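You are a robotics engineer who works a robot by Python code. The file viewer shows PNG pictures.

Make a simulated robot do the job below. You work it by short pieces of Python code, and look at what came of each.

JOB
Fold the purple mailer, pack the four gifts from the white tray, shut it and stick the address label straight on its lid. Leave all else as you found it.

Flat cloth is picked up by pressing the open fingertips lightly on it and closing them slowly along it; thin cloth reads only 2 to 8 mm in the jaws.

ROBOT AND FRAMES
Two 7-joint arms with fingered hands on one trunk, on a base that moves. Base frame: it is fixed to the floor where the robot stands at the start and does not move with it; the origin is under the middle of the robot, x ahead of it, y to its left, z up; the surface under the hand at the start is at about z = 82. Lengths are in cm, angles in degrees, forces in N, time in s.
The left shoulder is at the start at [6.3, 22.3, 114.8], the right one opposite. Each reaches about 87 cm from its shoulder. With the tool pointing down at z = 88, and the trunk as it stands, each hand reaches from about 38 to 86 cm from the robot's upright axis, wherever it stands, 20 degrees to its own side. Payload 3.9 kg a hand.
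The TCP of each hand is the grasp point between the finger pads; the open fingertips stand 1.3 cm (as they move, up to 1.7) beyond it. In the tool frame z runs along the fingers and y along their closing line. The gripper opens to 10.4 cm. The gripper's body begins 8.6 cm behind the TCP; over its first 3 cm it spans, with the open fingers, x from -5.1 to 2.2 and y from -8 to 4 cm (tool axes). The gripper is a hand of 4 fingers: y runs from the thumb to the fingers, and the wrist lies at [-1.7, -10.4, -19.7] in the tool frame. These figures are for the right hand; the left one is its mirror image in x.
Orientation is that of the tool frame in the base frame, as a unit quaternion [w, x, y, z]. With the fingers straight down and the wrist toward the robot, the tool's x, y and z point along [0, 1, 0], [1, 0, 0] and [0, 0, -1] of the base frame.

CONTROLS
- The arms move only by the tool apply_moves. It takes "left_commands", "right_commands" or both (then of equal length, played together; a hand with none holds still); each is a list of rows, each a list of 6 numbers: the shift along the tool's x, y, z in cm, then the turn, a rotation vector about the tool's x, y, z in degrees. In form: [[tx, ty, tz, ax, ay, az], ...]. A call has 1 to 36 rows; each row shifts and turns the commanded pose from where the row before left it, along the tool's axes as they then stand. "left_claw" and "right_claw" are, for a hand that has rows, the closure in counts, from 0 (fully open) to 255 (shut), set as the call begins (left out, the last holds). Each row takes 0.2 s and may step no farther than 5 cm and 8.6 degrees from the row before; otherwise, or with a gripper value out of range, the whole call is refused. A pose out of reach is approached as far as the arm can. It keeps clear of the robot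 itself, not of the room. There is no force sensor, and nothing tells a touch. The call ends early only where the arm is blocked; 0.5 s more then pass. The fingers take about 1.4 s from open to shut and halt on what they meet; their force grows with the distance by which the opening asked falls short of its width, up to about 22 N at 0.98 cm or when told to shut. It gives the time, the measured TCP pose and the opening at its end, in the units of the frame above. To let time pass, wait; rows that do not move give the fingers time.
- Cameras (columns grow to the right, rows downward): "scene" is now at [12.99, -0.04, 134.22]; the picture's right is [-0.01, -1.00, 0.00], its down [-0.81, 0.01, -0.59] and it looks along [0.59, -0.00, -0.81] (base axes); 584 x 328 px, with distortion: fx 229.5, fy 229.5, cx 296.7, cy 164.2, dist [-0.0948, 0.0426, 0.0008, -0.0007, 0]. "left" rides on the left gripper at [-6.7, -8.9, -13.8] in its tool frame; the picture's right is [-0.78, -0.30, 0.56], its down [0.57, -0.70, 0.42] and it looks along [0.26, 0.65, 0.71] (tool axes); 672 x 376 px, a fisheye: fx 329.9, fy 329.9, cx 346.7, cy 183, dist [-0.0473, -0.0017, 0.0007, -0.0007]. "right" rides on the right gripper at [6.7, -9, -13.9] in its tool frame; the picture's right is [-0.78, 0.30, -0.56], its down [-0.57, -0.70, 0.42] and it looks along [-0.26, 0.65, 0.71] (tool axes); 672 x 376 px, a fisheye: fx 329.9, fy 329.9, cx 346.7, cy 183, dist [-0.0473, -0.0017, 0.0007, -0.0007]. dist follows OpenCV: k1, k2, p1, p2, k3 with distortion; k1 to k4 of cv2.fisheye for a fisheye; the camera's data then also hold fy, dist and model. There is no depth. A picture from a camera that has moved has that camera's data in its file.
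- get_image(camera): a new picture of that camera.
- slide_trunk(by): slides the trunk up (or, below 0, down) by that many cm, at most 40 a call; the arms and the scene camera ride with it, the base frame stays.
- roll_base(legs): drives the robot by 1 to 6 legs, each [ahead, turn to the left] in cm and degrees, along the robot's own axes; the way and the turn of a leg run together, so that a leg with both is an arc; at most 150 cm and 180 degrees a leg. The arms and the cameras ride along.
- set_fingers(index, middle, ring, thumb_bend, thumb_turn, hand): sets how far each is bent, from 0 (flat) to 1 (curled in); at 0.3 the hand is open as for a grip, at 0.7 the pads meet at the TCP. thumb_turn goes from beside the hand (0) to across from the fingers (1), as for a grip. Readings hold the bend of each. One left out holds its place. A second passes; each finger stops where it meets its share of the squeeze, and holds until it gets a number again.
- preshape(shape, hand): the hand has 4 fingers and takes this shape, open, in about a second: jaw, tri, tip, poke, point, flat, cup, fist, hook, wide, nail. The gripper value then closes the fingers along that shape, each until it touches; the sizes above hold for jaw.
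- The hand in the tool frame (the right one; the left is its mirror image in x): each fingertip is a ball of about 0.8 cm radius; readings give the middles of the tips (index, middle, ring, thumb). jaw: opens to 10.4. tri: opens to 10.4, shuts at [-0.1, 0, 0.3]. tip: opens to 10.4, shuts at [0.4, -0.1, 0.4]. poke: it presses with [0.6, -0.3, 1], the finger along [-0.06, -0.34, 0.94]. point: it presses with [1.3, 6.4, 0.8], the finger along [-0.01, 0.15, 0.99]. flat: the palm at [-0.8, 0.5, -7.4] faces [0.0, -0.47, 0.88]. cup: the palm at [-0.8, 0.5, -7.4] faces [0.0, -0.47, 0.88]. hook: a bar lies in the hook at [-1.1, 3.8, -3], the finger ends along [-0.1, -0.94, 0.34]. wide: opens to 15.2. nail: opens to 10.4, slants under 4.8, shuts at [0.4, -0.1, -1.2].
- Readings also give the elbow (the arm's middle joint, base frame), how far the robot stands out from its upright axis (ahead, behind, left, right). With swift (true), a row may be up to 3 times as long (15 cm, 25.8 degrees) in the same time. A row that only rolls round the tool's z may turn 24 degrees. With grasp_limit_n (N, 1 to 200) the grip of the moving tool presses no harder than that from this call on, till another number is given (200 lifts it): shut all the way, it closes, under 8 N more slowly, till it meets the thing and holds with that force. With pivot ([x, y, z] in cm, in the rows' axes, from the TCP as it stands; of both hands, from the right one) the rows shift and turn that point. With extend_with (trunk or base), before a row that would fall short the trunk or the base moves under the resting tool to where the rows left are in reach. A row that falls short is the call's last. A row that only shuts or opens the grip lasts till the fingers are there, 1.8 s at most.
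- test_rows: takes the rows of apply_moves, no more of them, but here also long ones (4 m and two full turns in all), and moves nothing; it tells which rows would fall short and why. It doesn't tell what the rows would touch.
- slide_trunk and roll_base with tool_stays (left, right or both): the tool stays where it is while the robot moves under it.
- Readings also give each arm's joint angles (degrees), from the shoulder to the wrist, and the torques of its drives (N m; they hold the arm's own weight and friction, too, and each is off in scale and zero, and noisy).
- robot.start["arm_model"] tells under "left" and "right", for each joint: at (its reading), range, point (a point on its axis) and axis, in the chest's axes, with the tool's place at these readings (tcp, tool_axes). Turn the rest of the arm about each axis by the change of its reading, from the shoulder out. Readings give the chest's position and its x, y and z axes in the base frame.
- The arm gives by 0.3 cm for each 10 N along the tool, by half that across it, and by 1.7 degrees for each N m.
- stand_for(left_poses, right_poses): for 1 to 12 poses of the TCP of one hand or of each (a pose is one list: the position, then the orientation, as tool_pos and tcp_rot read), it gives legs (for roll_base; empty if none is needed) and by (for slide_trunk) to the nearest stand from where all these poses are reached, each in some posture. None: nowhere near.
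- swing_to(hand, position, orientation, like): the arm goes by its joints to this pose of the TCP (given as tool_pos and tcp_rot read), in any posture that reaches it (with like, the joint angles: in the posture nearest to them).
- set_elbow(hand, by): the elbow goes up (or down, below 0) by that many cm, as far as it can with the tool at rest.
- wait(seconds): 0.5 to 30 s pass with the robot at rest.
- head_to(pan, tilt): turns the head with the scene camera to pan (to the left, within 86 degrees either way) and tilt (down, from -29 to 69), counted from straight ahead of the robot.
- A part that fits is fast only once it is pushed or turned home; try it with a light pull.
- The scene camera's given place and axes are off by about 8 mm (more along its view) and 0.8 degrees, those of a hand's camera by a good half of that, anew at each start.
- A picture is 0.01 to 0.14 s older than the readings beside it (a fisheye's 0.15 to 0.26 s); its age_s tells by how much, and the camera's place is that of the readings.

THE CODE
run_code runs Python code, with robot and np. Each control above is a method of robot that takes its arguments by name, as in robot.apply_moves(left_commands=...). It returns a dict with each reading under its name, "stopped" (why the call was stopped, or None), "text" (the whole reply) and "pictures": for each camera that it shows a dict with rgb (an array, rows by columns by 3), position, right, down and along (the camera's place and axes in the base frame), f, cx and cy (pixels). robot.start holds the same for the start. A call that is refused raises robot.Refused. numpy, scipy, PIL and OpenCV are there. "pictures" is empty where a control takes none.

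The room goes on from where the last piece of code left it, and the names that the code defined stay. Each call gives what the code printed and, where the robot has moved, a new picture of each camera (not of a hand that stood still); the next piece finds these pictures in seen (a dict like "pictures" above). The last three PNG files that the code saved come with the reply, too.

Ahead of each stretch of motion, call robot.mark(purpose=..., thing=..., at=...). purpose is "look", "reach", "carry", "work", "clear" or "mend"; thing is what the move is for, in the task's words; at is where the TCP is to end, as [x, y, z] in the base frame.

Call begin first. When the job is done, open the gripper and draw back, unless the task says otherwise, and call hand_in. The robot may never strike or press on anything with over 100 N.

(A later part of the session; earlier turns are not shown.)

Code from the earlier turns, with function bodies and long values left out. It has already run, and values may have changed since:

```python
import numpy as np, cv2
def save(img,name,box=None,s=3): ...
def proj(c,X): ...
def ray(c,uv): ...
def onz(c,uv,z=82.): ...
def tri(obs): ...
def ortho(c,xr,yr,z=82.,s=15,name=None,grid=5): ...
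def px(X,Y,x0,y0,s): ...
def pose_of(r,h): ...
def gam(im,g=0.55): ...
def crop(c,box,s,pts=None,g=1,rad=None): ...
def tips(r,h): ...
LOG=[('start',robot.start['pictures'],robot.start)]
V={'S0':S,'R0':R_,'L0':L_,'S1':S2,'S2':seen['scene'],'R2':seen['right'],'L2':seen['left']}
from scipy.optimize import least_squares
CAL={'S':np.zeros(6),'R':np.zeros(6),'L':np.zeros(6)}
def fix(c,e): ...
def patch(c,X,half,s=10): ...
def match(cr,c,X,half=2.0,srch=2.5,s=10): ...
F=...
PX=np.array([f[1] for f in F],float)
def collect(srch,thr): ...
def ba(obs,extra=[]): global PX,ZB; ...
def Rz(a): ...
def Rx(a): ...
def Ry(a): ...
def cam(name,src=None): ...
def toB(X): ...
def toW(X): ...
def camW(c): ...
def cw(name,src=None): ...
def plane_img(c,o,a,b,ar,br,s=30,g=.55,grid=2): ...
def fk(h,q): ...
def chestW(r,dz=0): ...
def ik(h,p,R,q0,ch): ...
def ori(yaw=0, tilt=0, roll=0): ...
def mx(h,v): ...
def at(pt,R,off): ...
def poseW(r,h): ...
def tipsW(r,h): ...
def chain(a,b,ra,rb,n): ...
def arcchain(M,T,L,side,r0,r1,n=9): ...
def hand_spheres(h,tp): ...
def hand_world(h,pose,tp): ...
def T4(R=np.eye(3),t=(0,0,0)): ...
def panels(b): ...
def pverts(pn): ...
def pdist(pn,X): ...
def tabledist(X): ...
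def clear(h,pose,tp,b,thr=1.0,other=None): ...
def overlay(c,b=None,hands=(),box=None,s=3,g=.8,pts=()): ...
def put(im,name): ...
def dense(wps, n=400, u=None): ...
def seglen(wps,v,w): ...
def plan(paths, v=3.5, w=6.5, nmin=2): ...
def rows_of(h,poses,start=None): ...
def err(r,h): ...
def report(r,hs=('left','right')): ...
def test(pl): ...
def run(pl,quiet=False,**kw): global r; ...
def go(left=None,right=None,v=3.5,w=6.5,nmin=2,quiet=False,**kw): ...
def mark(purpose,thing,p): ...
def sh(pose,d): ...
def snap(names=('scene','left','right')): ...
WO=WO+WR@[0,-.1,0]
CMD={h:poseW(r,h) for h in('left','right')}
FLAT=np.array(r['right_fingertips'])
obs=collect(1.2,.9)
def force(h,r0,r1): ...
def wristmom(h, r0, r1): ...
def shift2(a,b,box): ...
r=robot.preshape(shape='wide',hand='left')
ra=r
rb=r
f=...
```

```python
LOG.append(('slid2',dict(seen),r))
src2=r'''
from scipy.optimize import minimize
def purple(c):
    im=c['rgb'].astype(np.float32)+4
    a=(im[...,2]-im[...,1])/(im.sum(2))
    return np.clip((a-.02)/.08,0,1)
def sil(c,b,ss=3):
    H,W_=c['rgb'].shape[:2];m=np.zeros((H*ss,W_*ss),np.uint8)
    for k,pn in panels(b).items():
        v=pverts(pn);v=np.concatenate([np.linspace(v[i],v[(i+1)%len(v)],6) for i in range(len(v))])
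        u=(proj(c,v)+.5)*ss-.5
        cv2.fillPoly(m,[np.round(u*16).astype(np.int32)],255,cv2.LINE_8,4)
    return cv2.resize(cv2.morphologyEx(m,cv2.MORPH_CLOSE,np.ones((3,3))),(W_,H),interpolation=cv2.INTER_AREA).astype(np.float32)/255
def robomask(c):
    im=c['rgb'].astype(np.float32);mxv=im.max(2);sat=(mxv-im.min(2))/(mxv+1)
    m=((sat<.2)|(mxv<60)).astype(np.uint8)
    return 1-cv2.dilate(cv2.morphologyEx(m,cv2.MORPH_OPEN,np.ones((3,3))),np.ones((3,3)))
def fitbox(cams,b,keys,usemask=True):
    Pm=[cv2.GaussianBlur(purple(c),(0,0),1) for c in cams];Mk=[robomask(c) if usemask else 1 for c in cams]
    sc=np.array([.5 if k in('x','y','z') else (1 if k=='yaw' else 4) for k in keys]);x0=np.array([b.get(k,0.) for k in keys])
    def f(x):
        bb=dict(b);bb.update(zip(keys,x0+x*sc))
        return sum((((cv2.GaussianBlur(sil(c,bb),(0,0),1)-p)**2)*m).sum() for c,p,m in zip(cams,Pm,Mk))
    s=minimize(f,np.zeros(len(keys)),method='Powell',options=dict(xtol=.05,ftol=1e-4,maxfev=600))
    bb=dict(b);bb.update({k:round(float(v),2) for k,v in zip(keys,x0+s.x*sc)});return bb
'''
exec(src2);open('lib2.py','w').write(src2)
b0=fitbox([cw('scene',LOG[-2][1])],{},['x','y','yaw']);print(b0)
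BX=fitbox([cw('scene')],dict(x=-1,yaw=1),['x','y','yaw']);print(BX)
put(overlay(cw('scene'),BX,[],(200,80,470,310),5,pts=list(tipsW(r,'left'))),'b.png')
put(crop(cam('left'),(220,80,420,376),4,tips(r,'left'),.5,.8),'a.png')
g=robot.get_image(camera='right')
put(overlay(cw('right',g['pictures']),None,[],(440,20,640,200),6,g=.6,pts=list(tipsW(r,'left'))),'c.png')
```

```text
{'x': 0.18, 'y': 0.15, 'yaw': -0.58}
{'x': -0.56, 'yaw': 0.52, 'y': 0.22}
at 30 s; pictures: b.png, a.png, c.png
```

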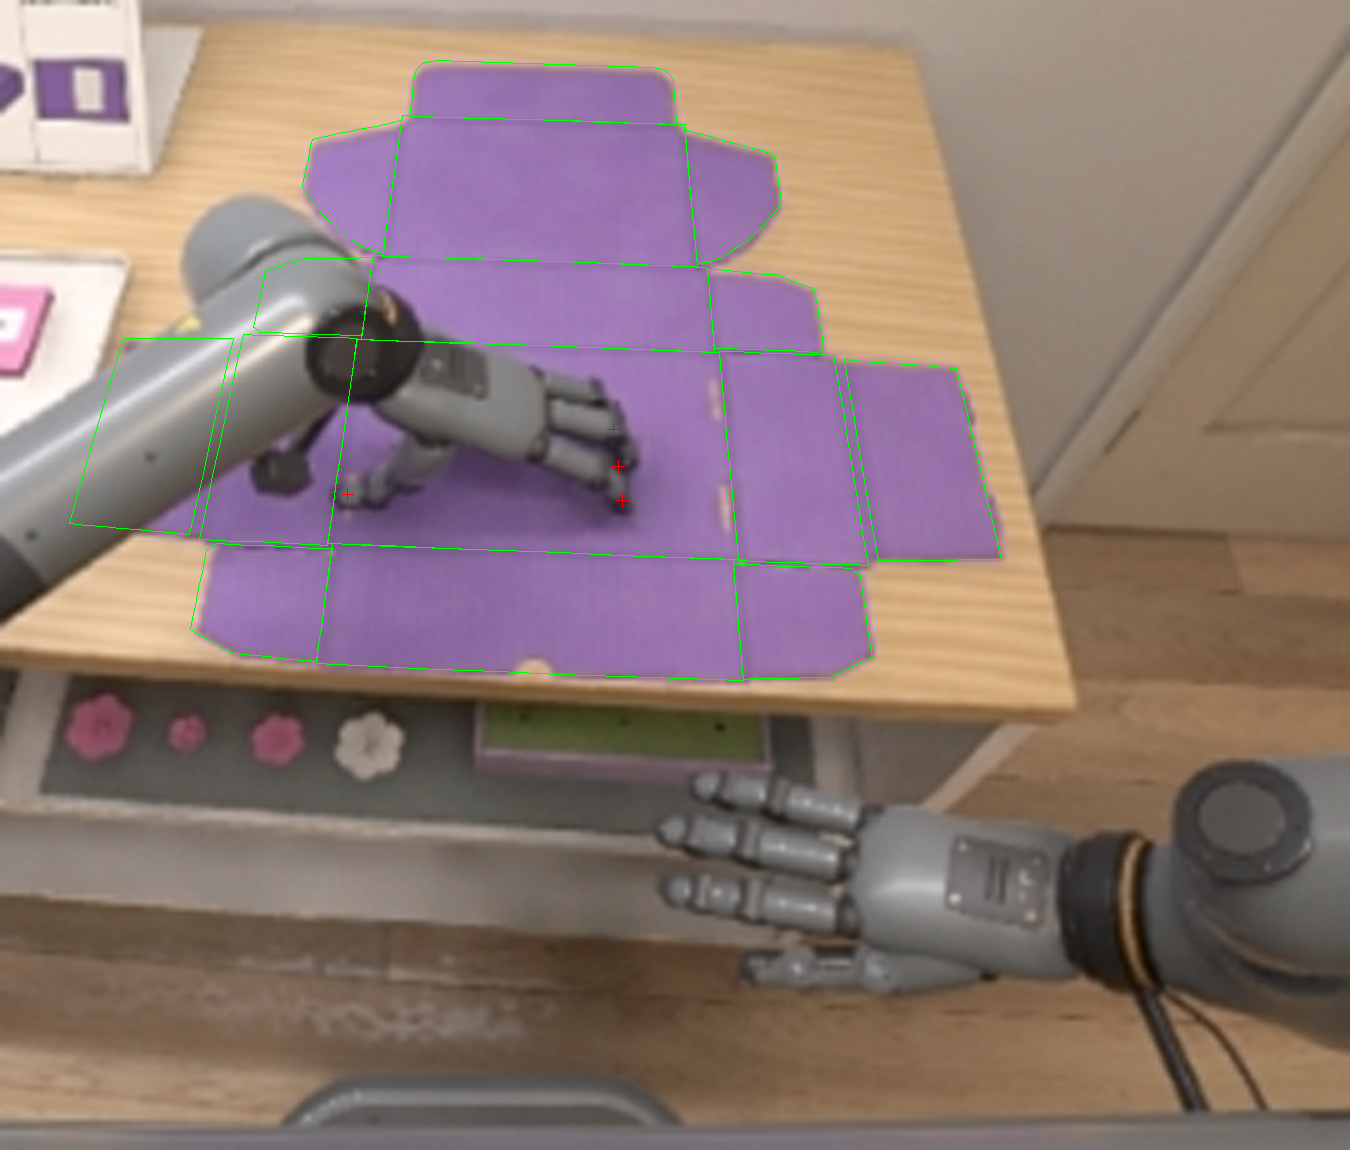

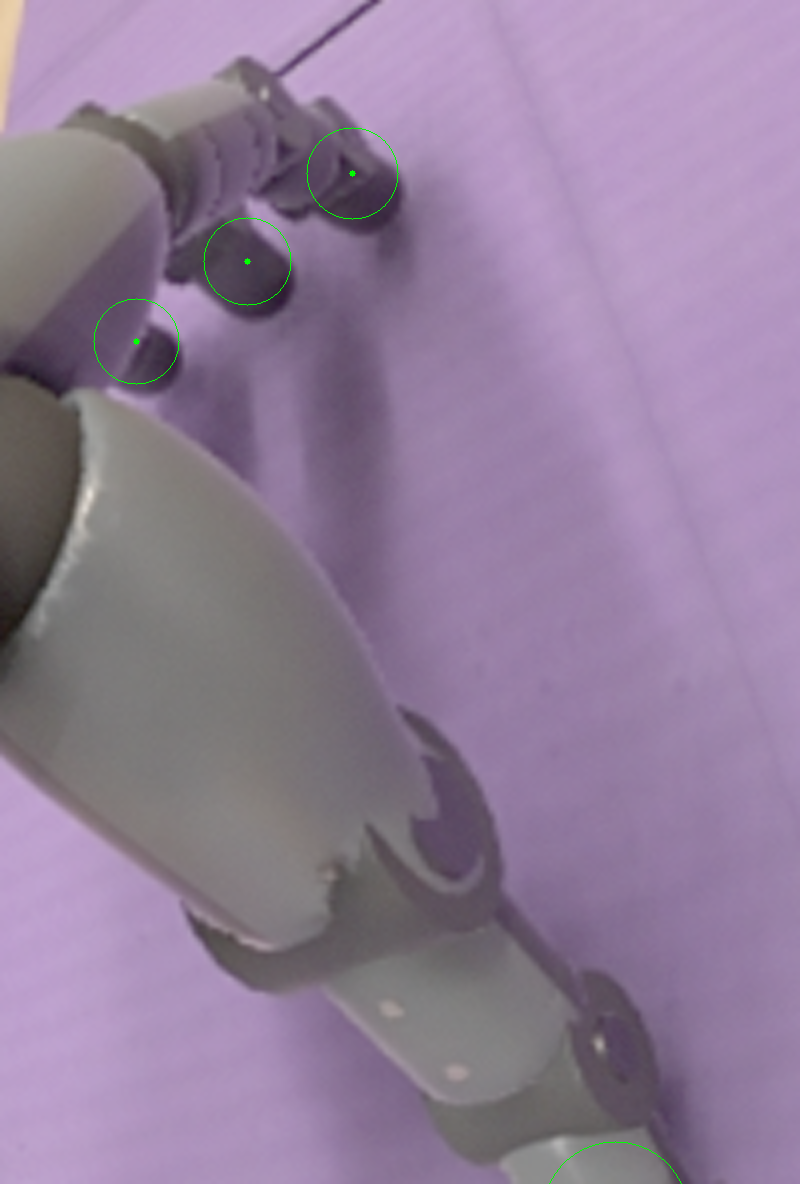

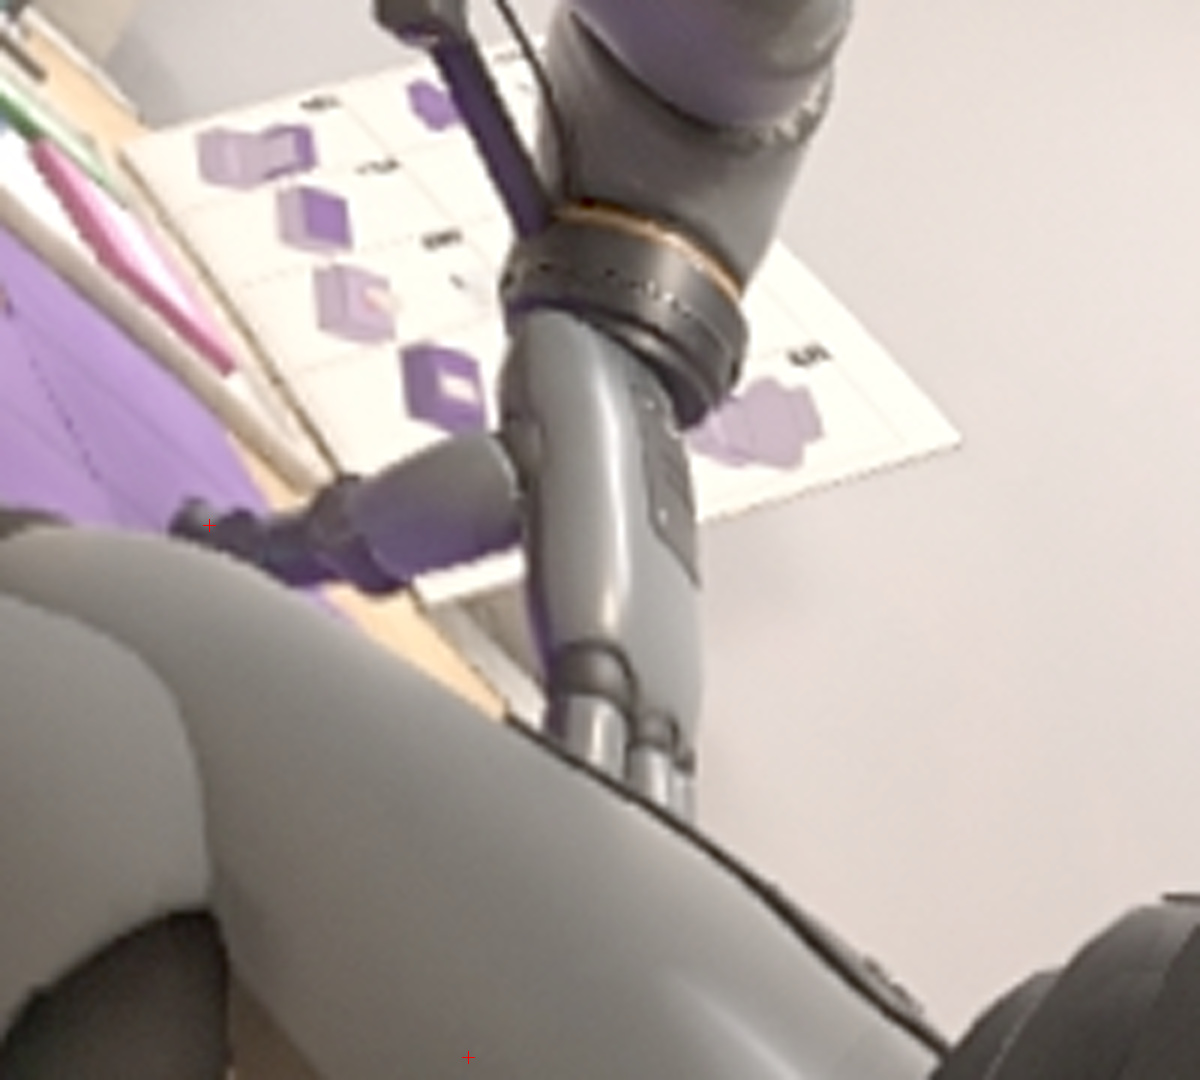

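```python
# re-base the working frame on the touched table height and recalibrate with it
def ba2(obs,zb,sig=.02):
    global PX
    def res(p):
        e={'S':p[:6],'R':p[6:12],'L':p[12:18]};X=p[18:].reshape(-1,3)
        C={k:fix(v,e[k[0]]) for k,v in V.items()}
        o=[(proj(C[k],X[i])-uv)/.6 for i,k,uv in obs]
        o+=[p[:6]/[.5,.5,.8,.5,.5,.5],p[6:12]/[.25,.25,.35,.28,.28,.28],p[12:18]/[.25,.25,.35,.28,.28,.28]]
        o+=[[(X[i,2]-zb)/sig] if f[2] else [(X[i,2]-f[1][2])/1.0] for i,f in enumerate(F)]
        return np.concatenate(o)
    s=least_squares(res,np.r_[CAL['S'],CAL['R'],CAL['L'],PX.ravel()],loss='soft_l1',f_scale=1.5,max_nfev=30)
    p=s.x;CAL.update(S=p[:6],R=p[6:12],L=p[12:18]);PX=p[18:].reshape(-1,3)
    print(np.median(np.linalg.norm(s.fun[:2*len(obs)].reshape(-1,2)*.6,axis=1)),{k:np.round(v,2) for k,v in CAL.items()})
mark('mend','purple mailer, base',[-2,10,3.6])
go(left=[sh(CMD['left'],[.3,.3,2]),(np.array([-2,9.5,3.8]),ori(-82))],v=2.5,quiet=True)
r=robot.set_fingers(index=.06,middle=0,ring=.055,thumb_bend=.7,thumb_turn=0,hand='left')
report(r,['left']);print(r['left_fingertips'])
ba2(obs,82.2)
print(np.round(toW(PX[:20]),2))
```

```text
left tcp [-2.08  9.63  3.73] err [-0.08  0.13 -0.07] [-0.1 -0.1 -0.2] w 10.45 bend [0.07, 0.14, 0.09, 0.04, 0.68]
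   tips [[-2.43, 0.74, 5.27], [0.18, 1.16, 4.55], [2.89, 1.55, 5.26], [-6.83, 11.69, 3.73]]
   q [30.5, 36.0, -38.3, 101.0, 70.9, -70.7, -40.4] tq [15.31, 4.98, 7.47, 5.31, -0.22, 0.47, 0.07] elb [-32.  38.  22.]
[[-1.55, 8.77, -1.53], [1.09, 8.7, -0.8], [3.83, 8.68, -1.51], [-4.43, -2.68, -0.01]]
0.3616340296781624 {'S': array([ 0.37,  0.27, -0.97, -0.66, -0.03,  0.05]), 'R': array([ 0.37, -0.31, -0.8 , -0.18, -0.02,  0.02]), 'L': array([ 0.12,  0.1 , -1.18,  0.01,  0.47, -0.43])}
[[ 28.53  18.31   0.5 ]
 [ 28.38 -18.25   0.5 ]
 [ 38.2   10.26   0.5 ]
 [ 38.32 -10.02   0.5 ]
 [ 14.37  19.62   0.5 ]
 [ 14.11 -19.54   0.5 ]
 [  4.34  12.01   0.5 ]
 [ -4.2   11.96   0.5 ]
 [  4.26 -11.91   0.5 ]
 [  7.54  28.59   0.5 ]
 [ 31.23  10.91   0.5 ]
 [ 31.55 -11.27   0.5 ]
 [  8.42  19.91   0.5 ]
 [ -7.11  28.15   0.5 ]
 [ -7.73  19.45   0.5 ]
 [-14.91   0.26   0.49]
 [ -7.24 -28.41   0.5 ]
 [  7.55 -28.61   0.5 ]
 [-13.77  19.52   0.5 ]
 [ -4.35 -11.73   0.5 ]]
at 32 s; pictures: scene, left
```

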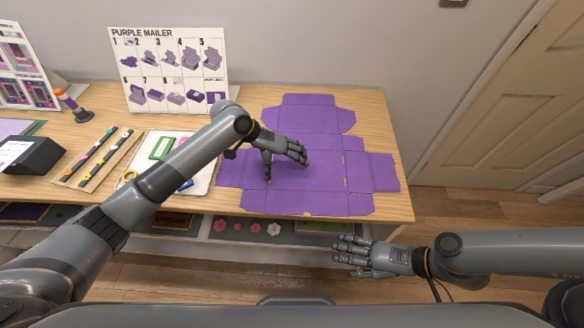

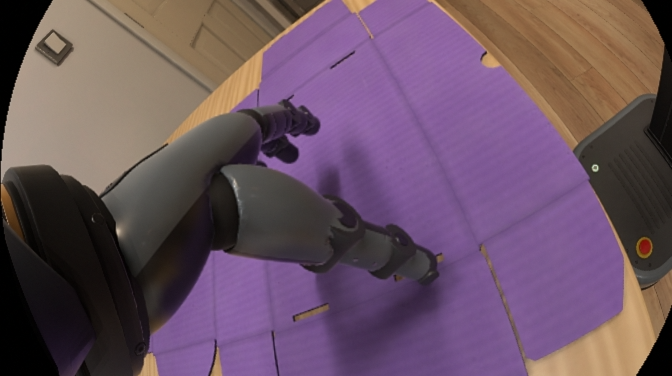

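```python
r=robot.wait(seconds=1.5)
report(r,['left']);print(r['left_fingertips'],r['left_shape'])
```

```text
left tcp [-2.08  9.64  3.73] err [-0.08  0.14 -0.07] [-0.1 -0.1 -0.2] w 10.93 bend [0.06, 0.03, 0.05, 0.36, 0.29]
   tips [[-2.46, 0.6, 5.46], [0.34, -0.39, 5.44], [2.89, 1.16, 5.59], [-10.77, 9.84, 6.9]]
   q [30.5, 36.0, -38.3, 101.0, 70.9, -70.7, -40.4] tq [15.47, 5.01, 7.52, 5.27, -0.26, 0.42, 0.09] elb [-32.  38.  22.]
[[-1.6, 8.91, -1.72], [1.04, 10.27, -1.69], [3.78, 9.08, -1.83], [-8.57, -1.37, -3.19]] fingers
at 34 s; pictures: scene, left
```

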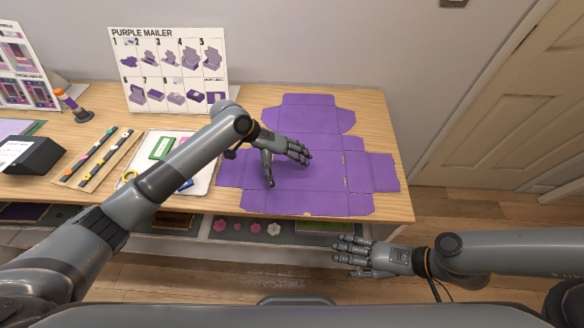

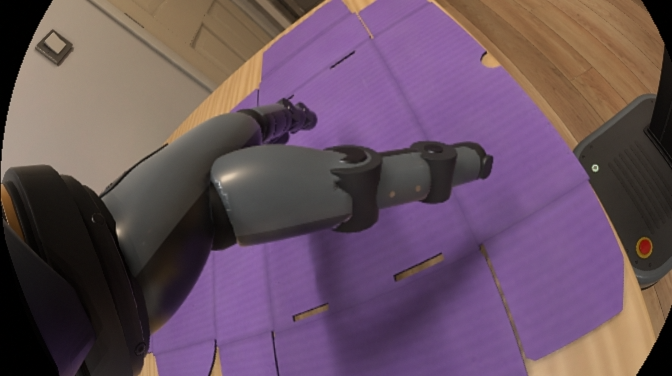

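```python
ra=r
mark('reach','purple mailer, base',[-2,9.5,-.6])
go(left=[sh(CMD['left'],[0,0,-4.75])],v=1.2);f=force('left',ra,r);print(f,r['left_fingertips']);rb=r
if f[2]>4:
    mark('work','purple mailer',[-6.4,9.5,-.6])
    go(left=[sh(CMD['left'],[-4.4,0,0])],v=1.0);print(wristmom('left',ra,r))
```

```text
left tcp [-2.17  9.31 -0.75] err [-0.17 -0.19  0.2 ] [-0.6 -0.4 -0.1] w 9.87 bend [0.05, 0.0, 0.05, 0.74, 0.0]
   tips [[-2.51, 0.05, 1.15], [0.34, -1.03, 1.39], [2.84, 0.76, 1.34], [-10.98, 6.64, 5.18]]
   q [28.7, 33.7, -40.5, 95.6, 69.7, -66.2, -45.0] tq [12.46, 4.93, 5.21, 4.77, -0.23, 0.01, 0.02] elb [-33.  37.  21.]
[0.9 0.8 5.3] [[-1.6, 9.15, -1.8], [1.07, 10.61, -2.01], [3.79, 9.18, -1.96], [-9.06, 1.5, -5.97]]
left tcp [-6.71  9.21 -0.66] err [-0.31 -0.29  0.29] [-1.  -0.4  0. ] w 9.42 bend [0.04, 0.0, 0.0, 0.77, 0.0]
   tips [[-7.03, -0.05, 1.3], [-4.21, -1.18, 1.44], [-1.56, 0.27, 1.76], [-15.12, 6.29, 5.23]]
   q [22.1, 37.4, -40.8, 106.1, 66.2, -65.3, -40.4] tq [12.05, 4.14, 4.99, 5.03, -0.18, -0.07, -0.03] elb [-36.  40.  20.]
(array([-0.25831631, -0.29470967,  0.34124081]), array([ -0.0541986 , -10.85839836, -19.50414302]))
at 37 s; pictures: scene, left
```

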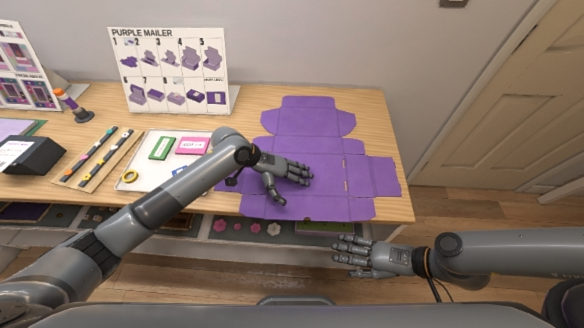

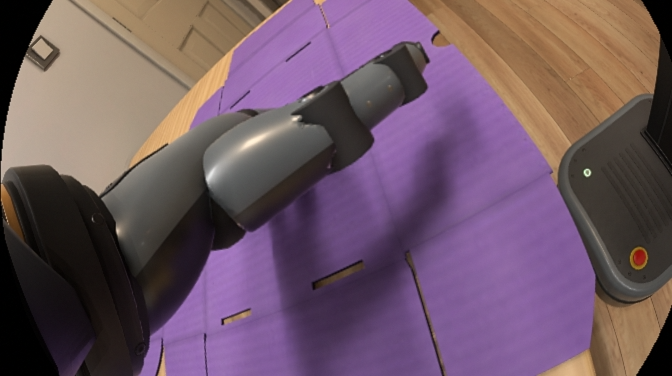

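```python
LOG.append(('slid3',dict(seen),r))
WO[2]=82.05
for h in CMD: CMD[h]=sh(CMD[h],[0,0,-.35])
b1=fitbox([cw('scene',LOG[-2][1])],dict(x=-.6,yaw=.5),['x','y','yaw']);print(b1)
BX=fitbox([cw('scene')],dict(x=-2,yaw=0),['x','y','yaw']);print(BX)
put(overlay(cw('scene'),BX,[],(200,80,470,310),5,pts=list(tipsW(r,'left'))),'b.png')
put(overlay(cw('left'),BX,[],None,2,pts=list(tipsW(r,'left'))),'a.png')
g=robot.get_image(camera='right')
put(overlay(cw('right',g['pictures']),BX,[],(400,20,640,200),5,g=.6,pts=list(tipsW(r,'left'))),'c.png')
```

```text
{'x': -0.6, 'yaw': 0.83, 'y': 0.19}
{'x': -2.39, 'yaw': 1.2, 'y': 0.15}
at 37 s; pictures: b.png, a.png, c.png
```

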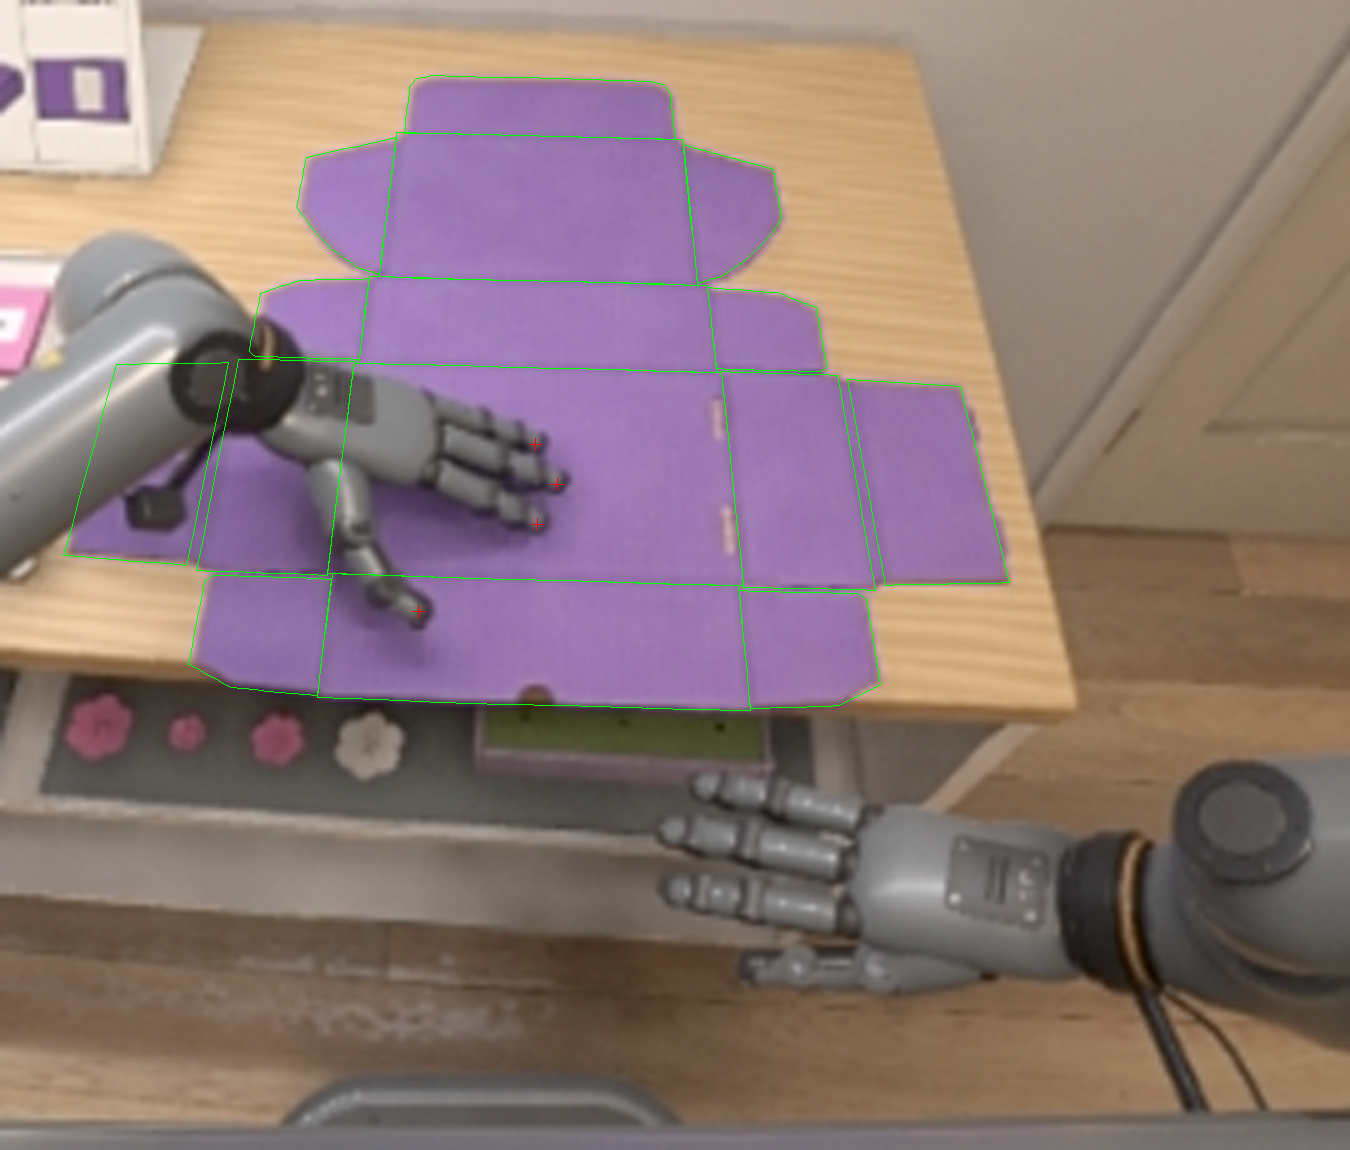

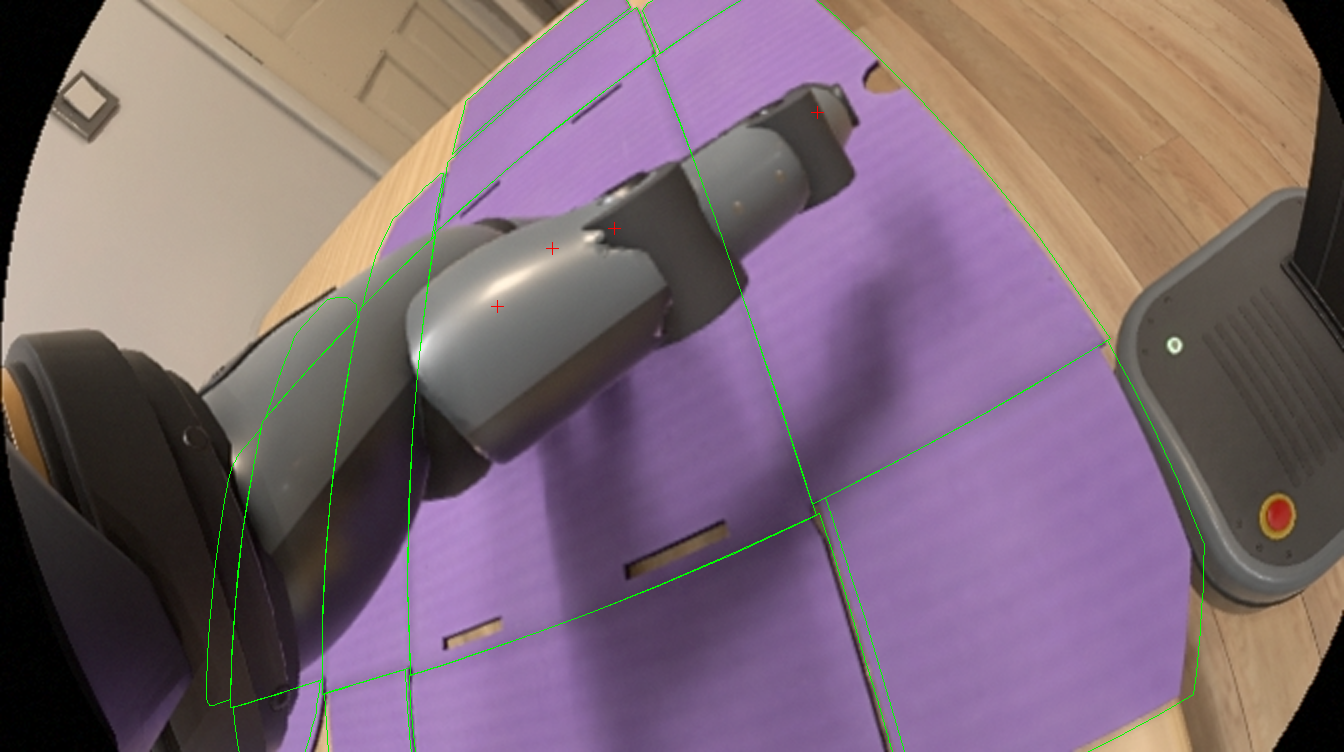

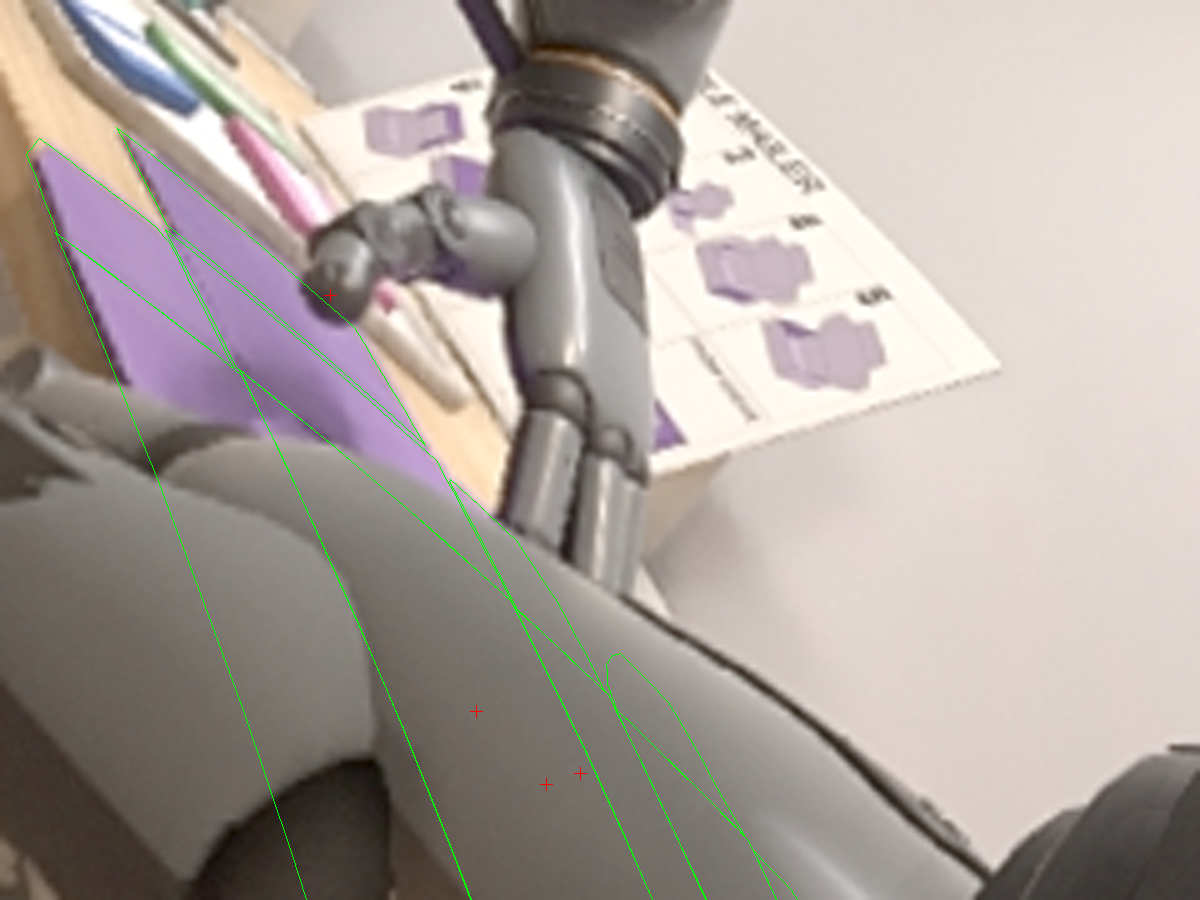

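```python
FLATL=mx('left',FLAT)
mark('reach','purple mailer, base',[-2.4,10,-1.5])
RL=ori(-84,3)
go(left=[sh(CMD['left'],[.3,0,1]),at([-.2,0,2.0],RL,FLATL[1])],v=2.5,quiet=True)
r=robot.preshape(shape='flat',hand='left');ra=r
go(left=[at([-.2,0,-.3],RL,FLATL[1])],v=1.0);print(force('left',ra,r),wristmom('left',ra,r)[0],r['left_fingertips'])
mark('work','purple mailer',[-5.4,10,-1.5])
go(left=[sh(CMD['left'],[-3,0,0])],v=.8);print(wristmom('left',ra,r)[0],r['left_fingertips'])
```

```text
left tcp [-2.31  9.84 -2.06] err [ 0.05 -0.22  0.38] [-1.5 -0.4 -0. ] w 0.0 bend [0.0, 0.0, 0.0, 0.32, 0.0]
   tips [[-3.03, 0.4, 1.21], [-0.18, -0.43, 0.81], [2.6, 0.8, 1.14], [-6.04, 4.25, 3.06]]
   q [27.3, 33.9, -38.8, 93.5, 74.7, -64.8, -52.0] tq [11.58, 5.14, 4.26, 4.2, -0.44, -0.22, 0.04] elb [-33.  37.  20.]
[1.  0.1 7.4] [-0.73288025 -0.29460721  0.21305366] [[-1.68, 9.55, -2.52], [1.07, 10.64, -2.02], [3.96, 9.73, -2.41], [-4.26, 5.57, -4.71]]
left tcp [-5.31  9.85 -2.16] err [ 0.05 -0.21  0.28] [-1.1 -0.3  0.3] w 9.6 bend [0.0, 0.0, 0.0, 0.33, 0.0]
   tips [[-6.03, 0.45, 0.94], [-3.07, -0.53, 0.95], [-0.34, 0.81, 0.95], [-8.85, 4.19, 3.0]]
   q [22.8, 36.4, -39.3, 100.8, 71.8, -63.9, -48.3] tq [9.98, 6.0, 4.42, 4.32, -0.3, -0.62, -0.07] elb [-36.  39.  20.]
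[-0.8117955  -0.53719216  0.56055813] [[-1.74, 9.47, -2.43], [1.09, 10.76, -2.34], [3.96, 9.73, -2.41], [-4.13, 5.6, -4.78]]
at 42 s; pictures: scene, left
```

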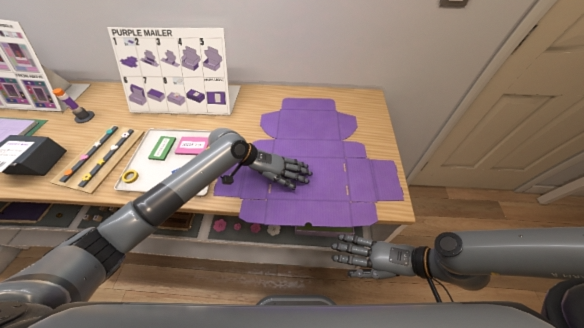

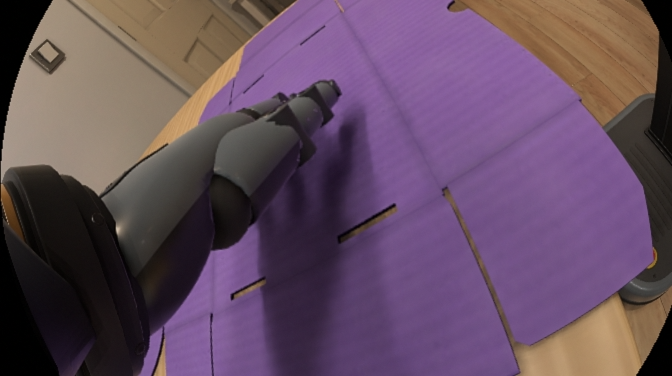

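```python
LOG.append(('slid4',dict(seen),r))
BX=fitbox([cw('scene')],dict(x=-4,yaw=1),['x','y','yaw']);print(BX)
put(overlay(cw('scene'),BX,[],(200,80,470,310),5,pts=list(tipsW(r,'left'))),'b.png')
put(overlay(cw('left'),BX,[],None,2,pts=list(tipsW(r,'left'))),'a.png')
ortho(cw('scene'),(-24,-8),(-36,30),0,20,'c.png',grid=2)
```

```text
{'x': -3.97, 'yaw': 1.2, 'y': -0.2}
at 42 s; pictures: b.png, a.png, c.png
```

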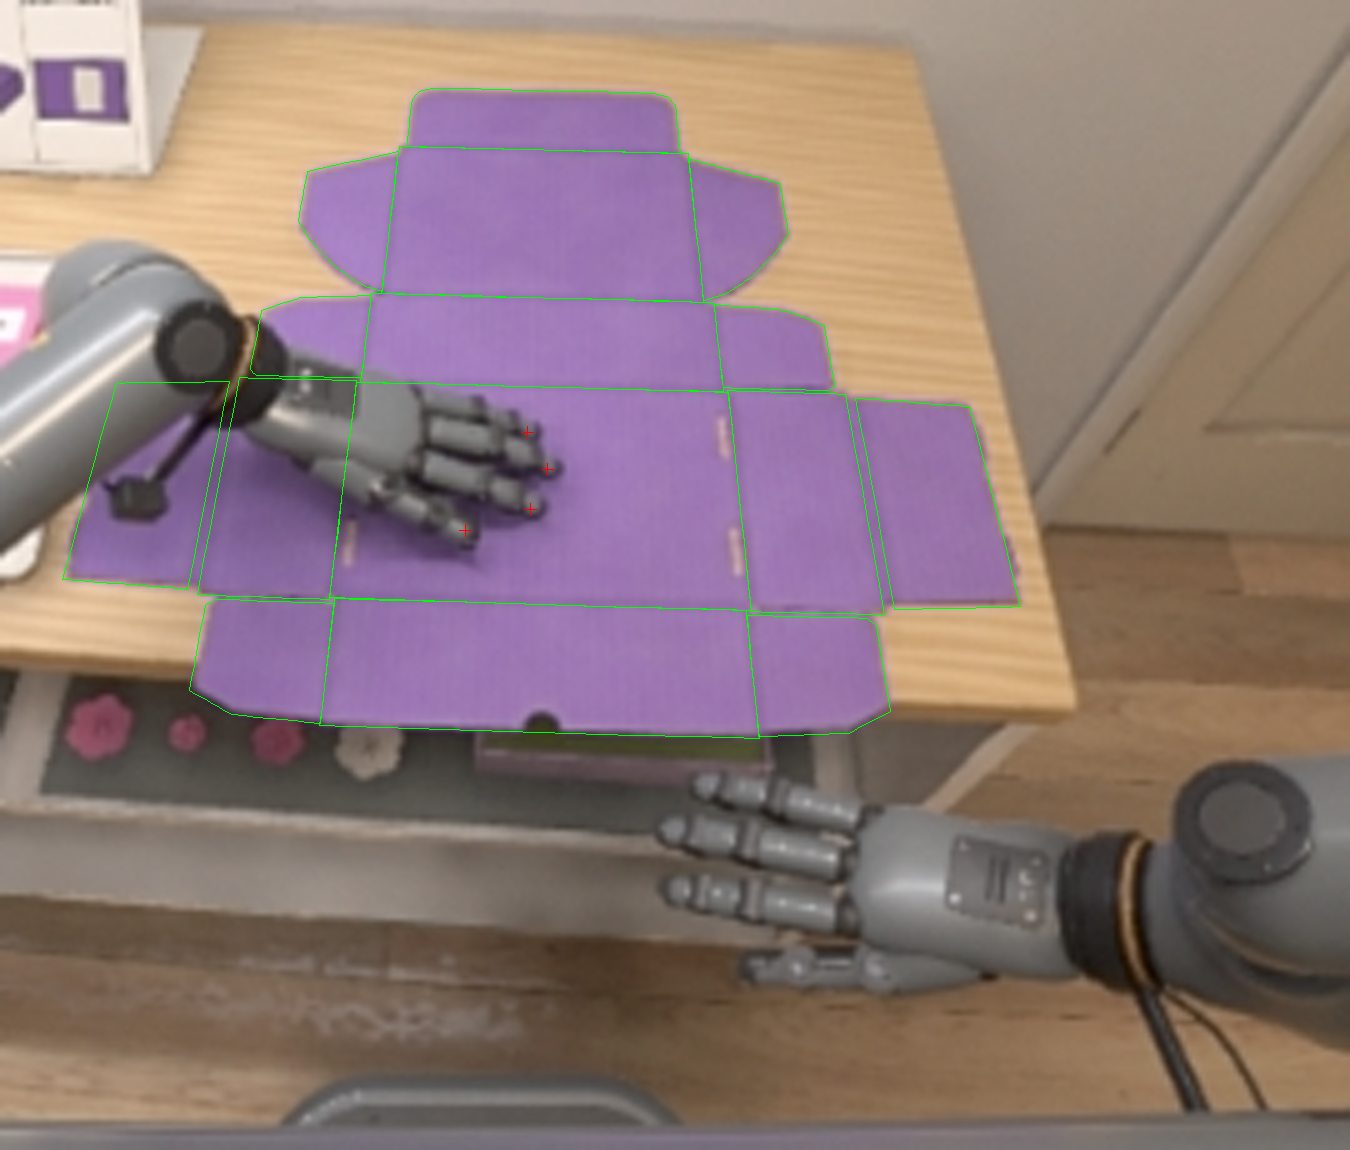

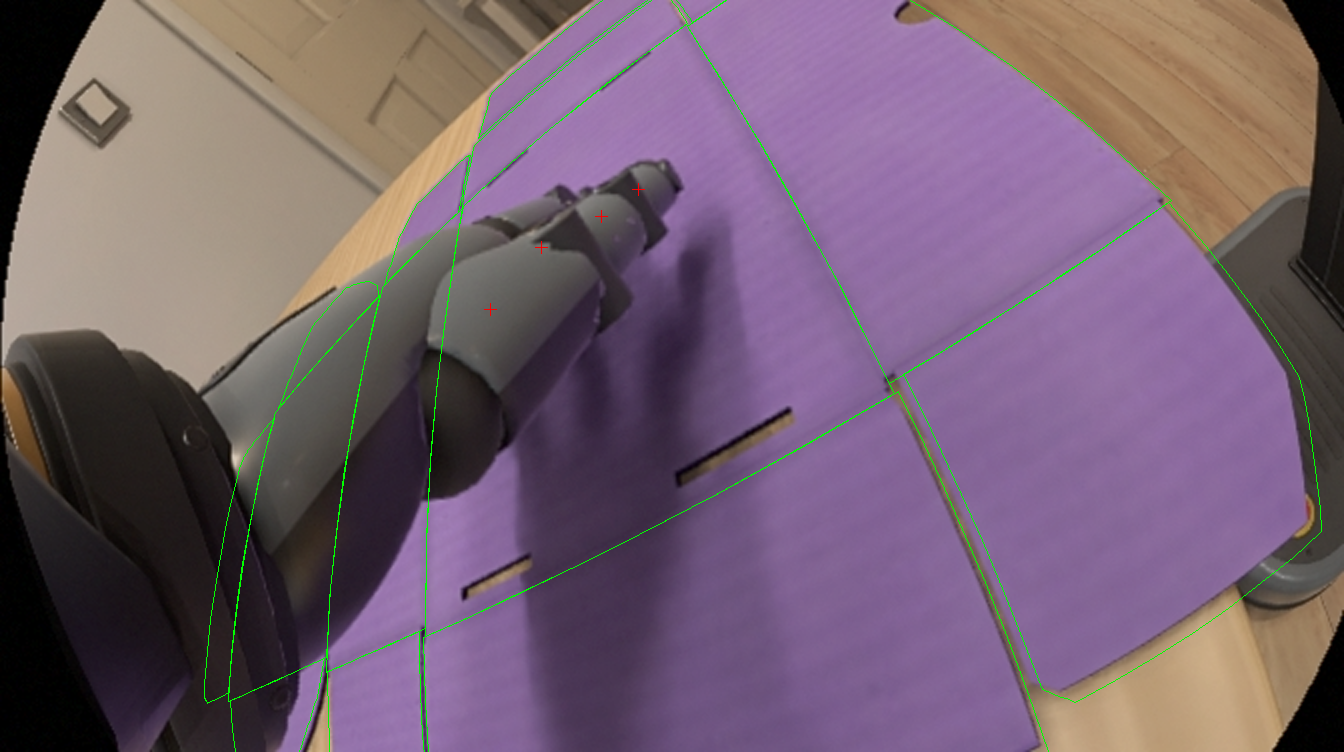

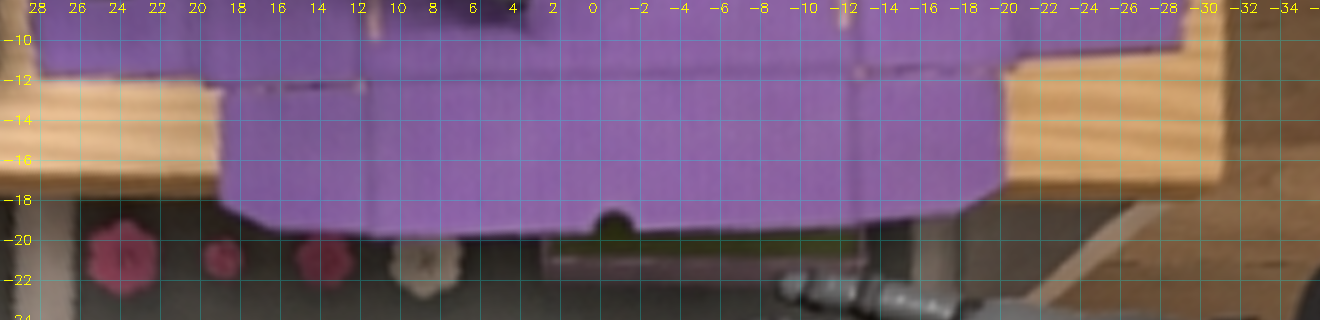

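```python
def bp(b,p): return Rz(b.get('yaw',0))@np.asarray(p,float)+[b.get('x',0),b.get('y',0),0]
def fwpt(b,a,y=-6,rad=6.2):
    t=np.radians(a);return bp(b,np.array([-8,y,.1])+rad*np.array([-np.cos(t),0,np.sin(t)])+.85*np.array([-np.sin(t),0,-np.cos(t)]))
RF=ori(66,10)
w1=[at([-21.6,-7.5,-1.3],RF,FLAT[2]),at([-18.5,-6.4,-2.0],RF,FLAT[2])]
w2=[at([-18.4,-6.4,.2],RF,FLAT[2])]+[at(fwpt(BX,a,rad=6.3),RF,FLAT[2]) for a in(25,45,65,85,100,110)]
Lh=hand_world('left',poseW(r,'left'),r['left_fingertips'])
for p_,a in zip(w1+w2,(0,0,15,25,45,65,85,100,110)):
    print(a,np.round(p_[0]+p_[1]@FLAT[2],1),clear('right',p_,FLAT,dict(BX,F=a),1,Lh),[x for x in clear('left',poseW(r,'left'),r['left_fingertips'],dict(BX,F=a)) if x[0] in 'Fe'])
pl=plan({'right':w1+w2},v=[2,1.5]+[1.2]*7);test(pl)
```

```text
0 [-21.6  -7.5  -1.3] [] []
0 [-18.5  -6.4  -2. ] ['F-ring -0.4', 'eFr-ring 0.9', 'table-ringtip 0.9'] []
15 [-18.4  -6.4   0.2] ['F-ring -0.5', 'table-ringtip 0.9'] []
25 [-17.9  -6.5   2. ] ['F-ring -0.7'] []
45 [-16.9  -6.5   4. ] ['F-ring -0.3'] []
65 [-15.3  -6.4   5.5] ['F-ringtip 0.0'] []
85 [-13.2  -6.4   6.3] ['F-ringtip 0.0'] []
100 [-11.6  -6.4   6.5] ['F-ringtip 0.0'] []
110 [-10.5  -6.3   6.3] ['F-ringtip 0.0'] []
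17 rows: every row is in reach
right fingertips at the last pose, as now bent (base frame): [[35.8, -39.0, 88.6], [38.6, -39.8, 88.3], [40.5, -42.1, 88.7], [31.3, -41.3, 90.2]]
at 42 s; pictures: scene
```

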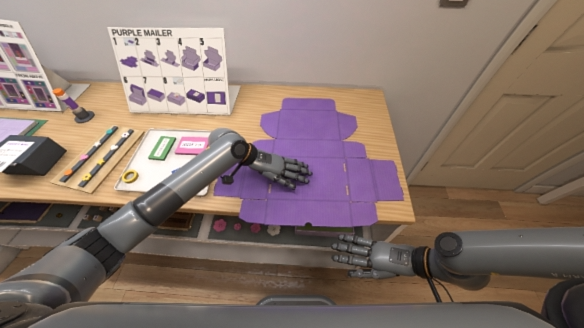

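```python
mark('work','purple mailer, front wall',w2[2][0])
go(right=w1+w2[:3],v=[2,1.5,1.2,1.2,1.2])
```

```text
right tcp [-24.42 -13.42   0.04] err [-0.26 -0.22  0.07] [-0.1  0.2  0.2] w 0.0 bend [0.0, 0.0, 0.0, 0.7, 0.01]
   tips [[-22.28, -4.48, 4.04], [-19.34, -4.67, 3.68], [-17.18, -6.65, 3.98], [-26.21, -7.53, 5.74]]
   q [79.9, 87.9, -129.2, 141.4, 151.5, 12.6, -90.0] tq [10.37, 4.27, 7.21, 3.19, -0.08, 0.57, 0.13] elb [-32. -47.  46.]
at 45 s; pictures: scene, right, left
```

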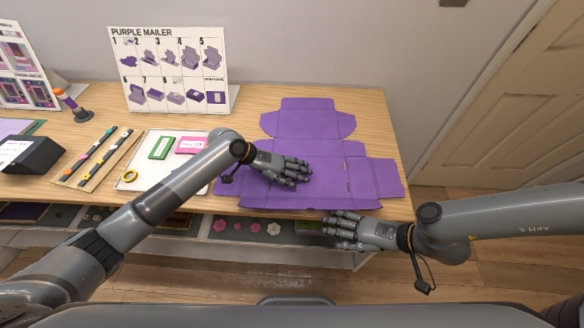

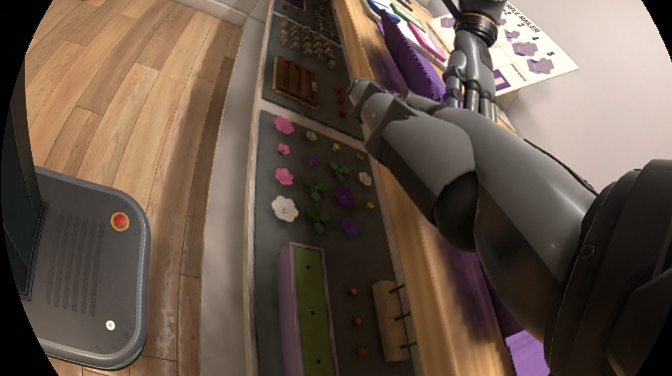

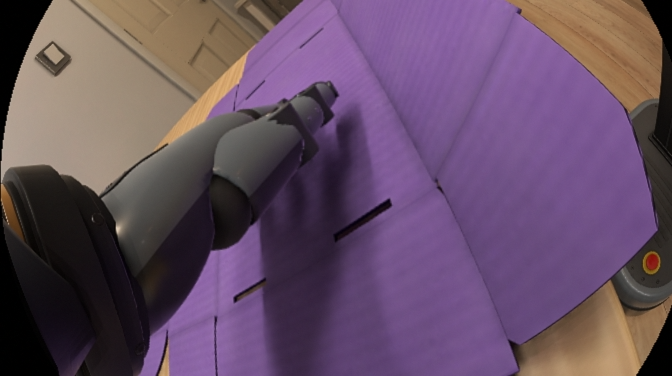

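```python
r=robot.wait(seconds=.5) if False else r
report(r,['left'])
put(overlay(cw('scene'),dict(BX,F=45),[],(200,80,470,310),5),'b.png')
put(overlay(cw('left'),dict(BX,F=45),[],None,2),'a.png')
put(overlay(cw('right'),dict(BX,F=45),[],(340,0,560,200),5),'c.png')
```

```text
left tcp [-5.33  9.61 -1.78] err [ 0.04 -0.45  0.66] [-2.3 -0.5  0.5] w 0.0 bend [0.0, 0.0, 0.0, 0.7, 0.0]
   tips [[-5.93, 0.12, 1.49], [-3.09, -0.58, 1.23], [-0.33, 0.66, 1.55], [-8.89, 3.95, 3.43]]
   q [22.5, 36.5, -38.6, 101.4, 72.7, -63.8, -48.5] tq [8.07, 6.97, 2.09, 2.08, -0.97, -1.64, -0.15] elb [-36.  39.  19.]
at 45 s; pictures: b.png, a.png, c.png
```

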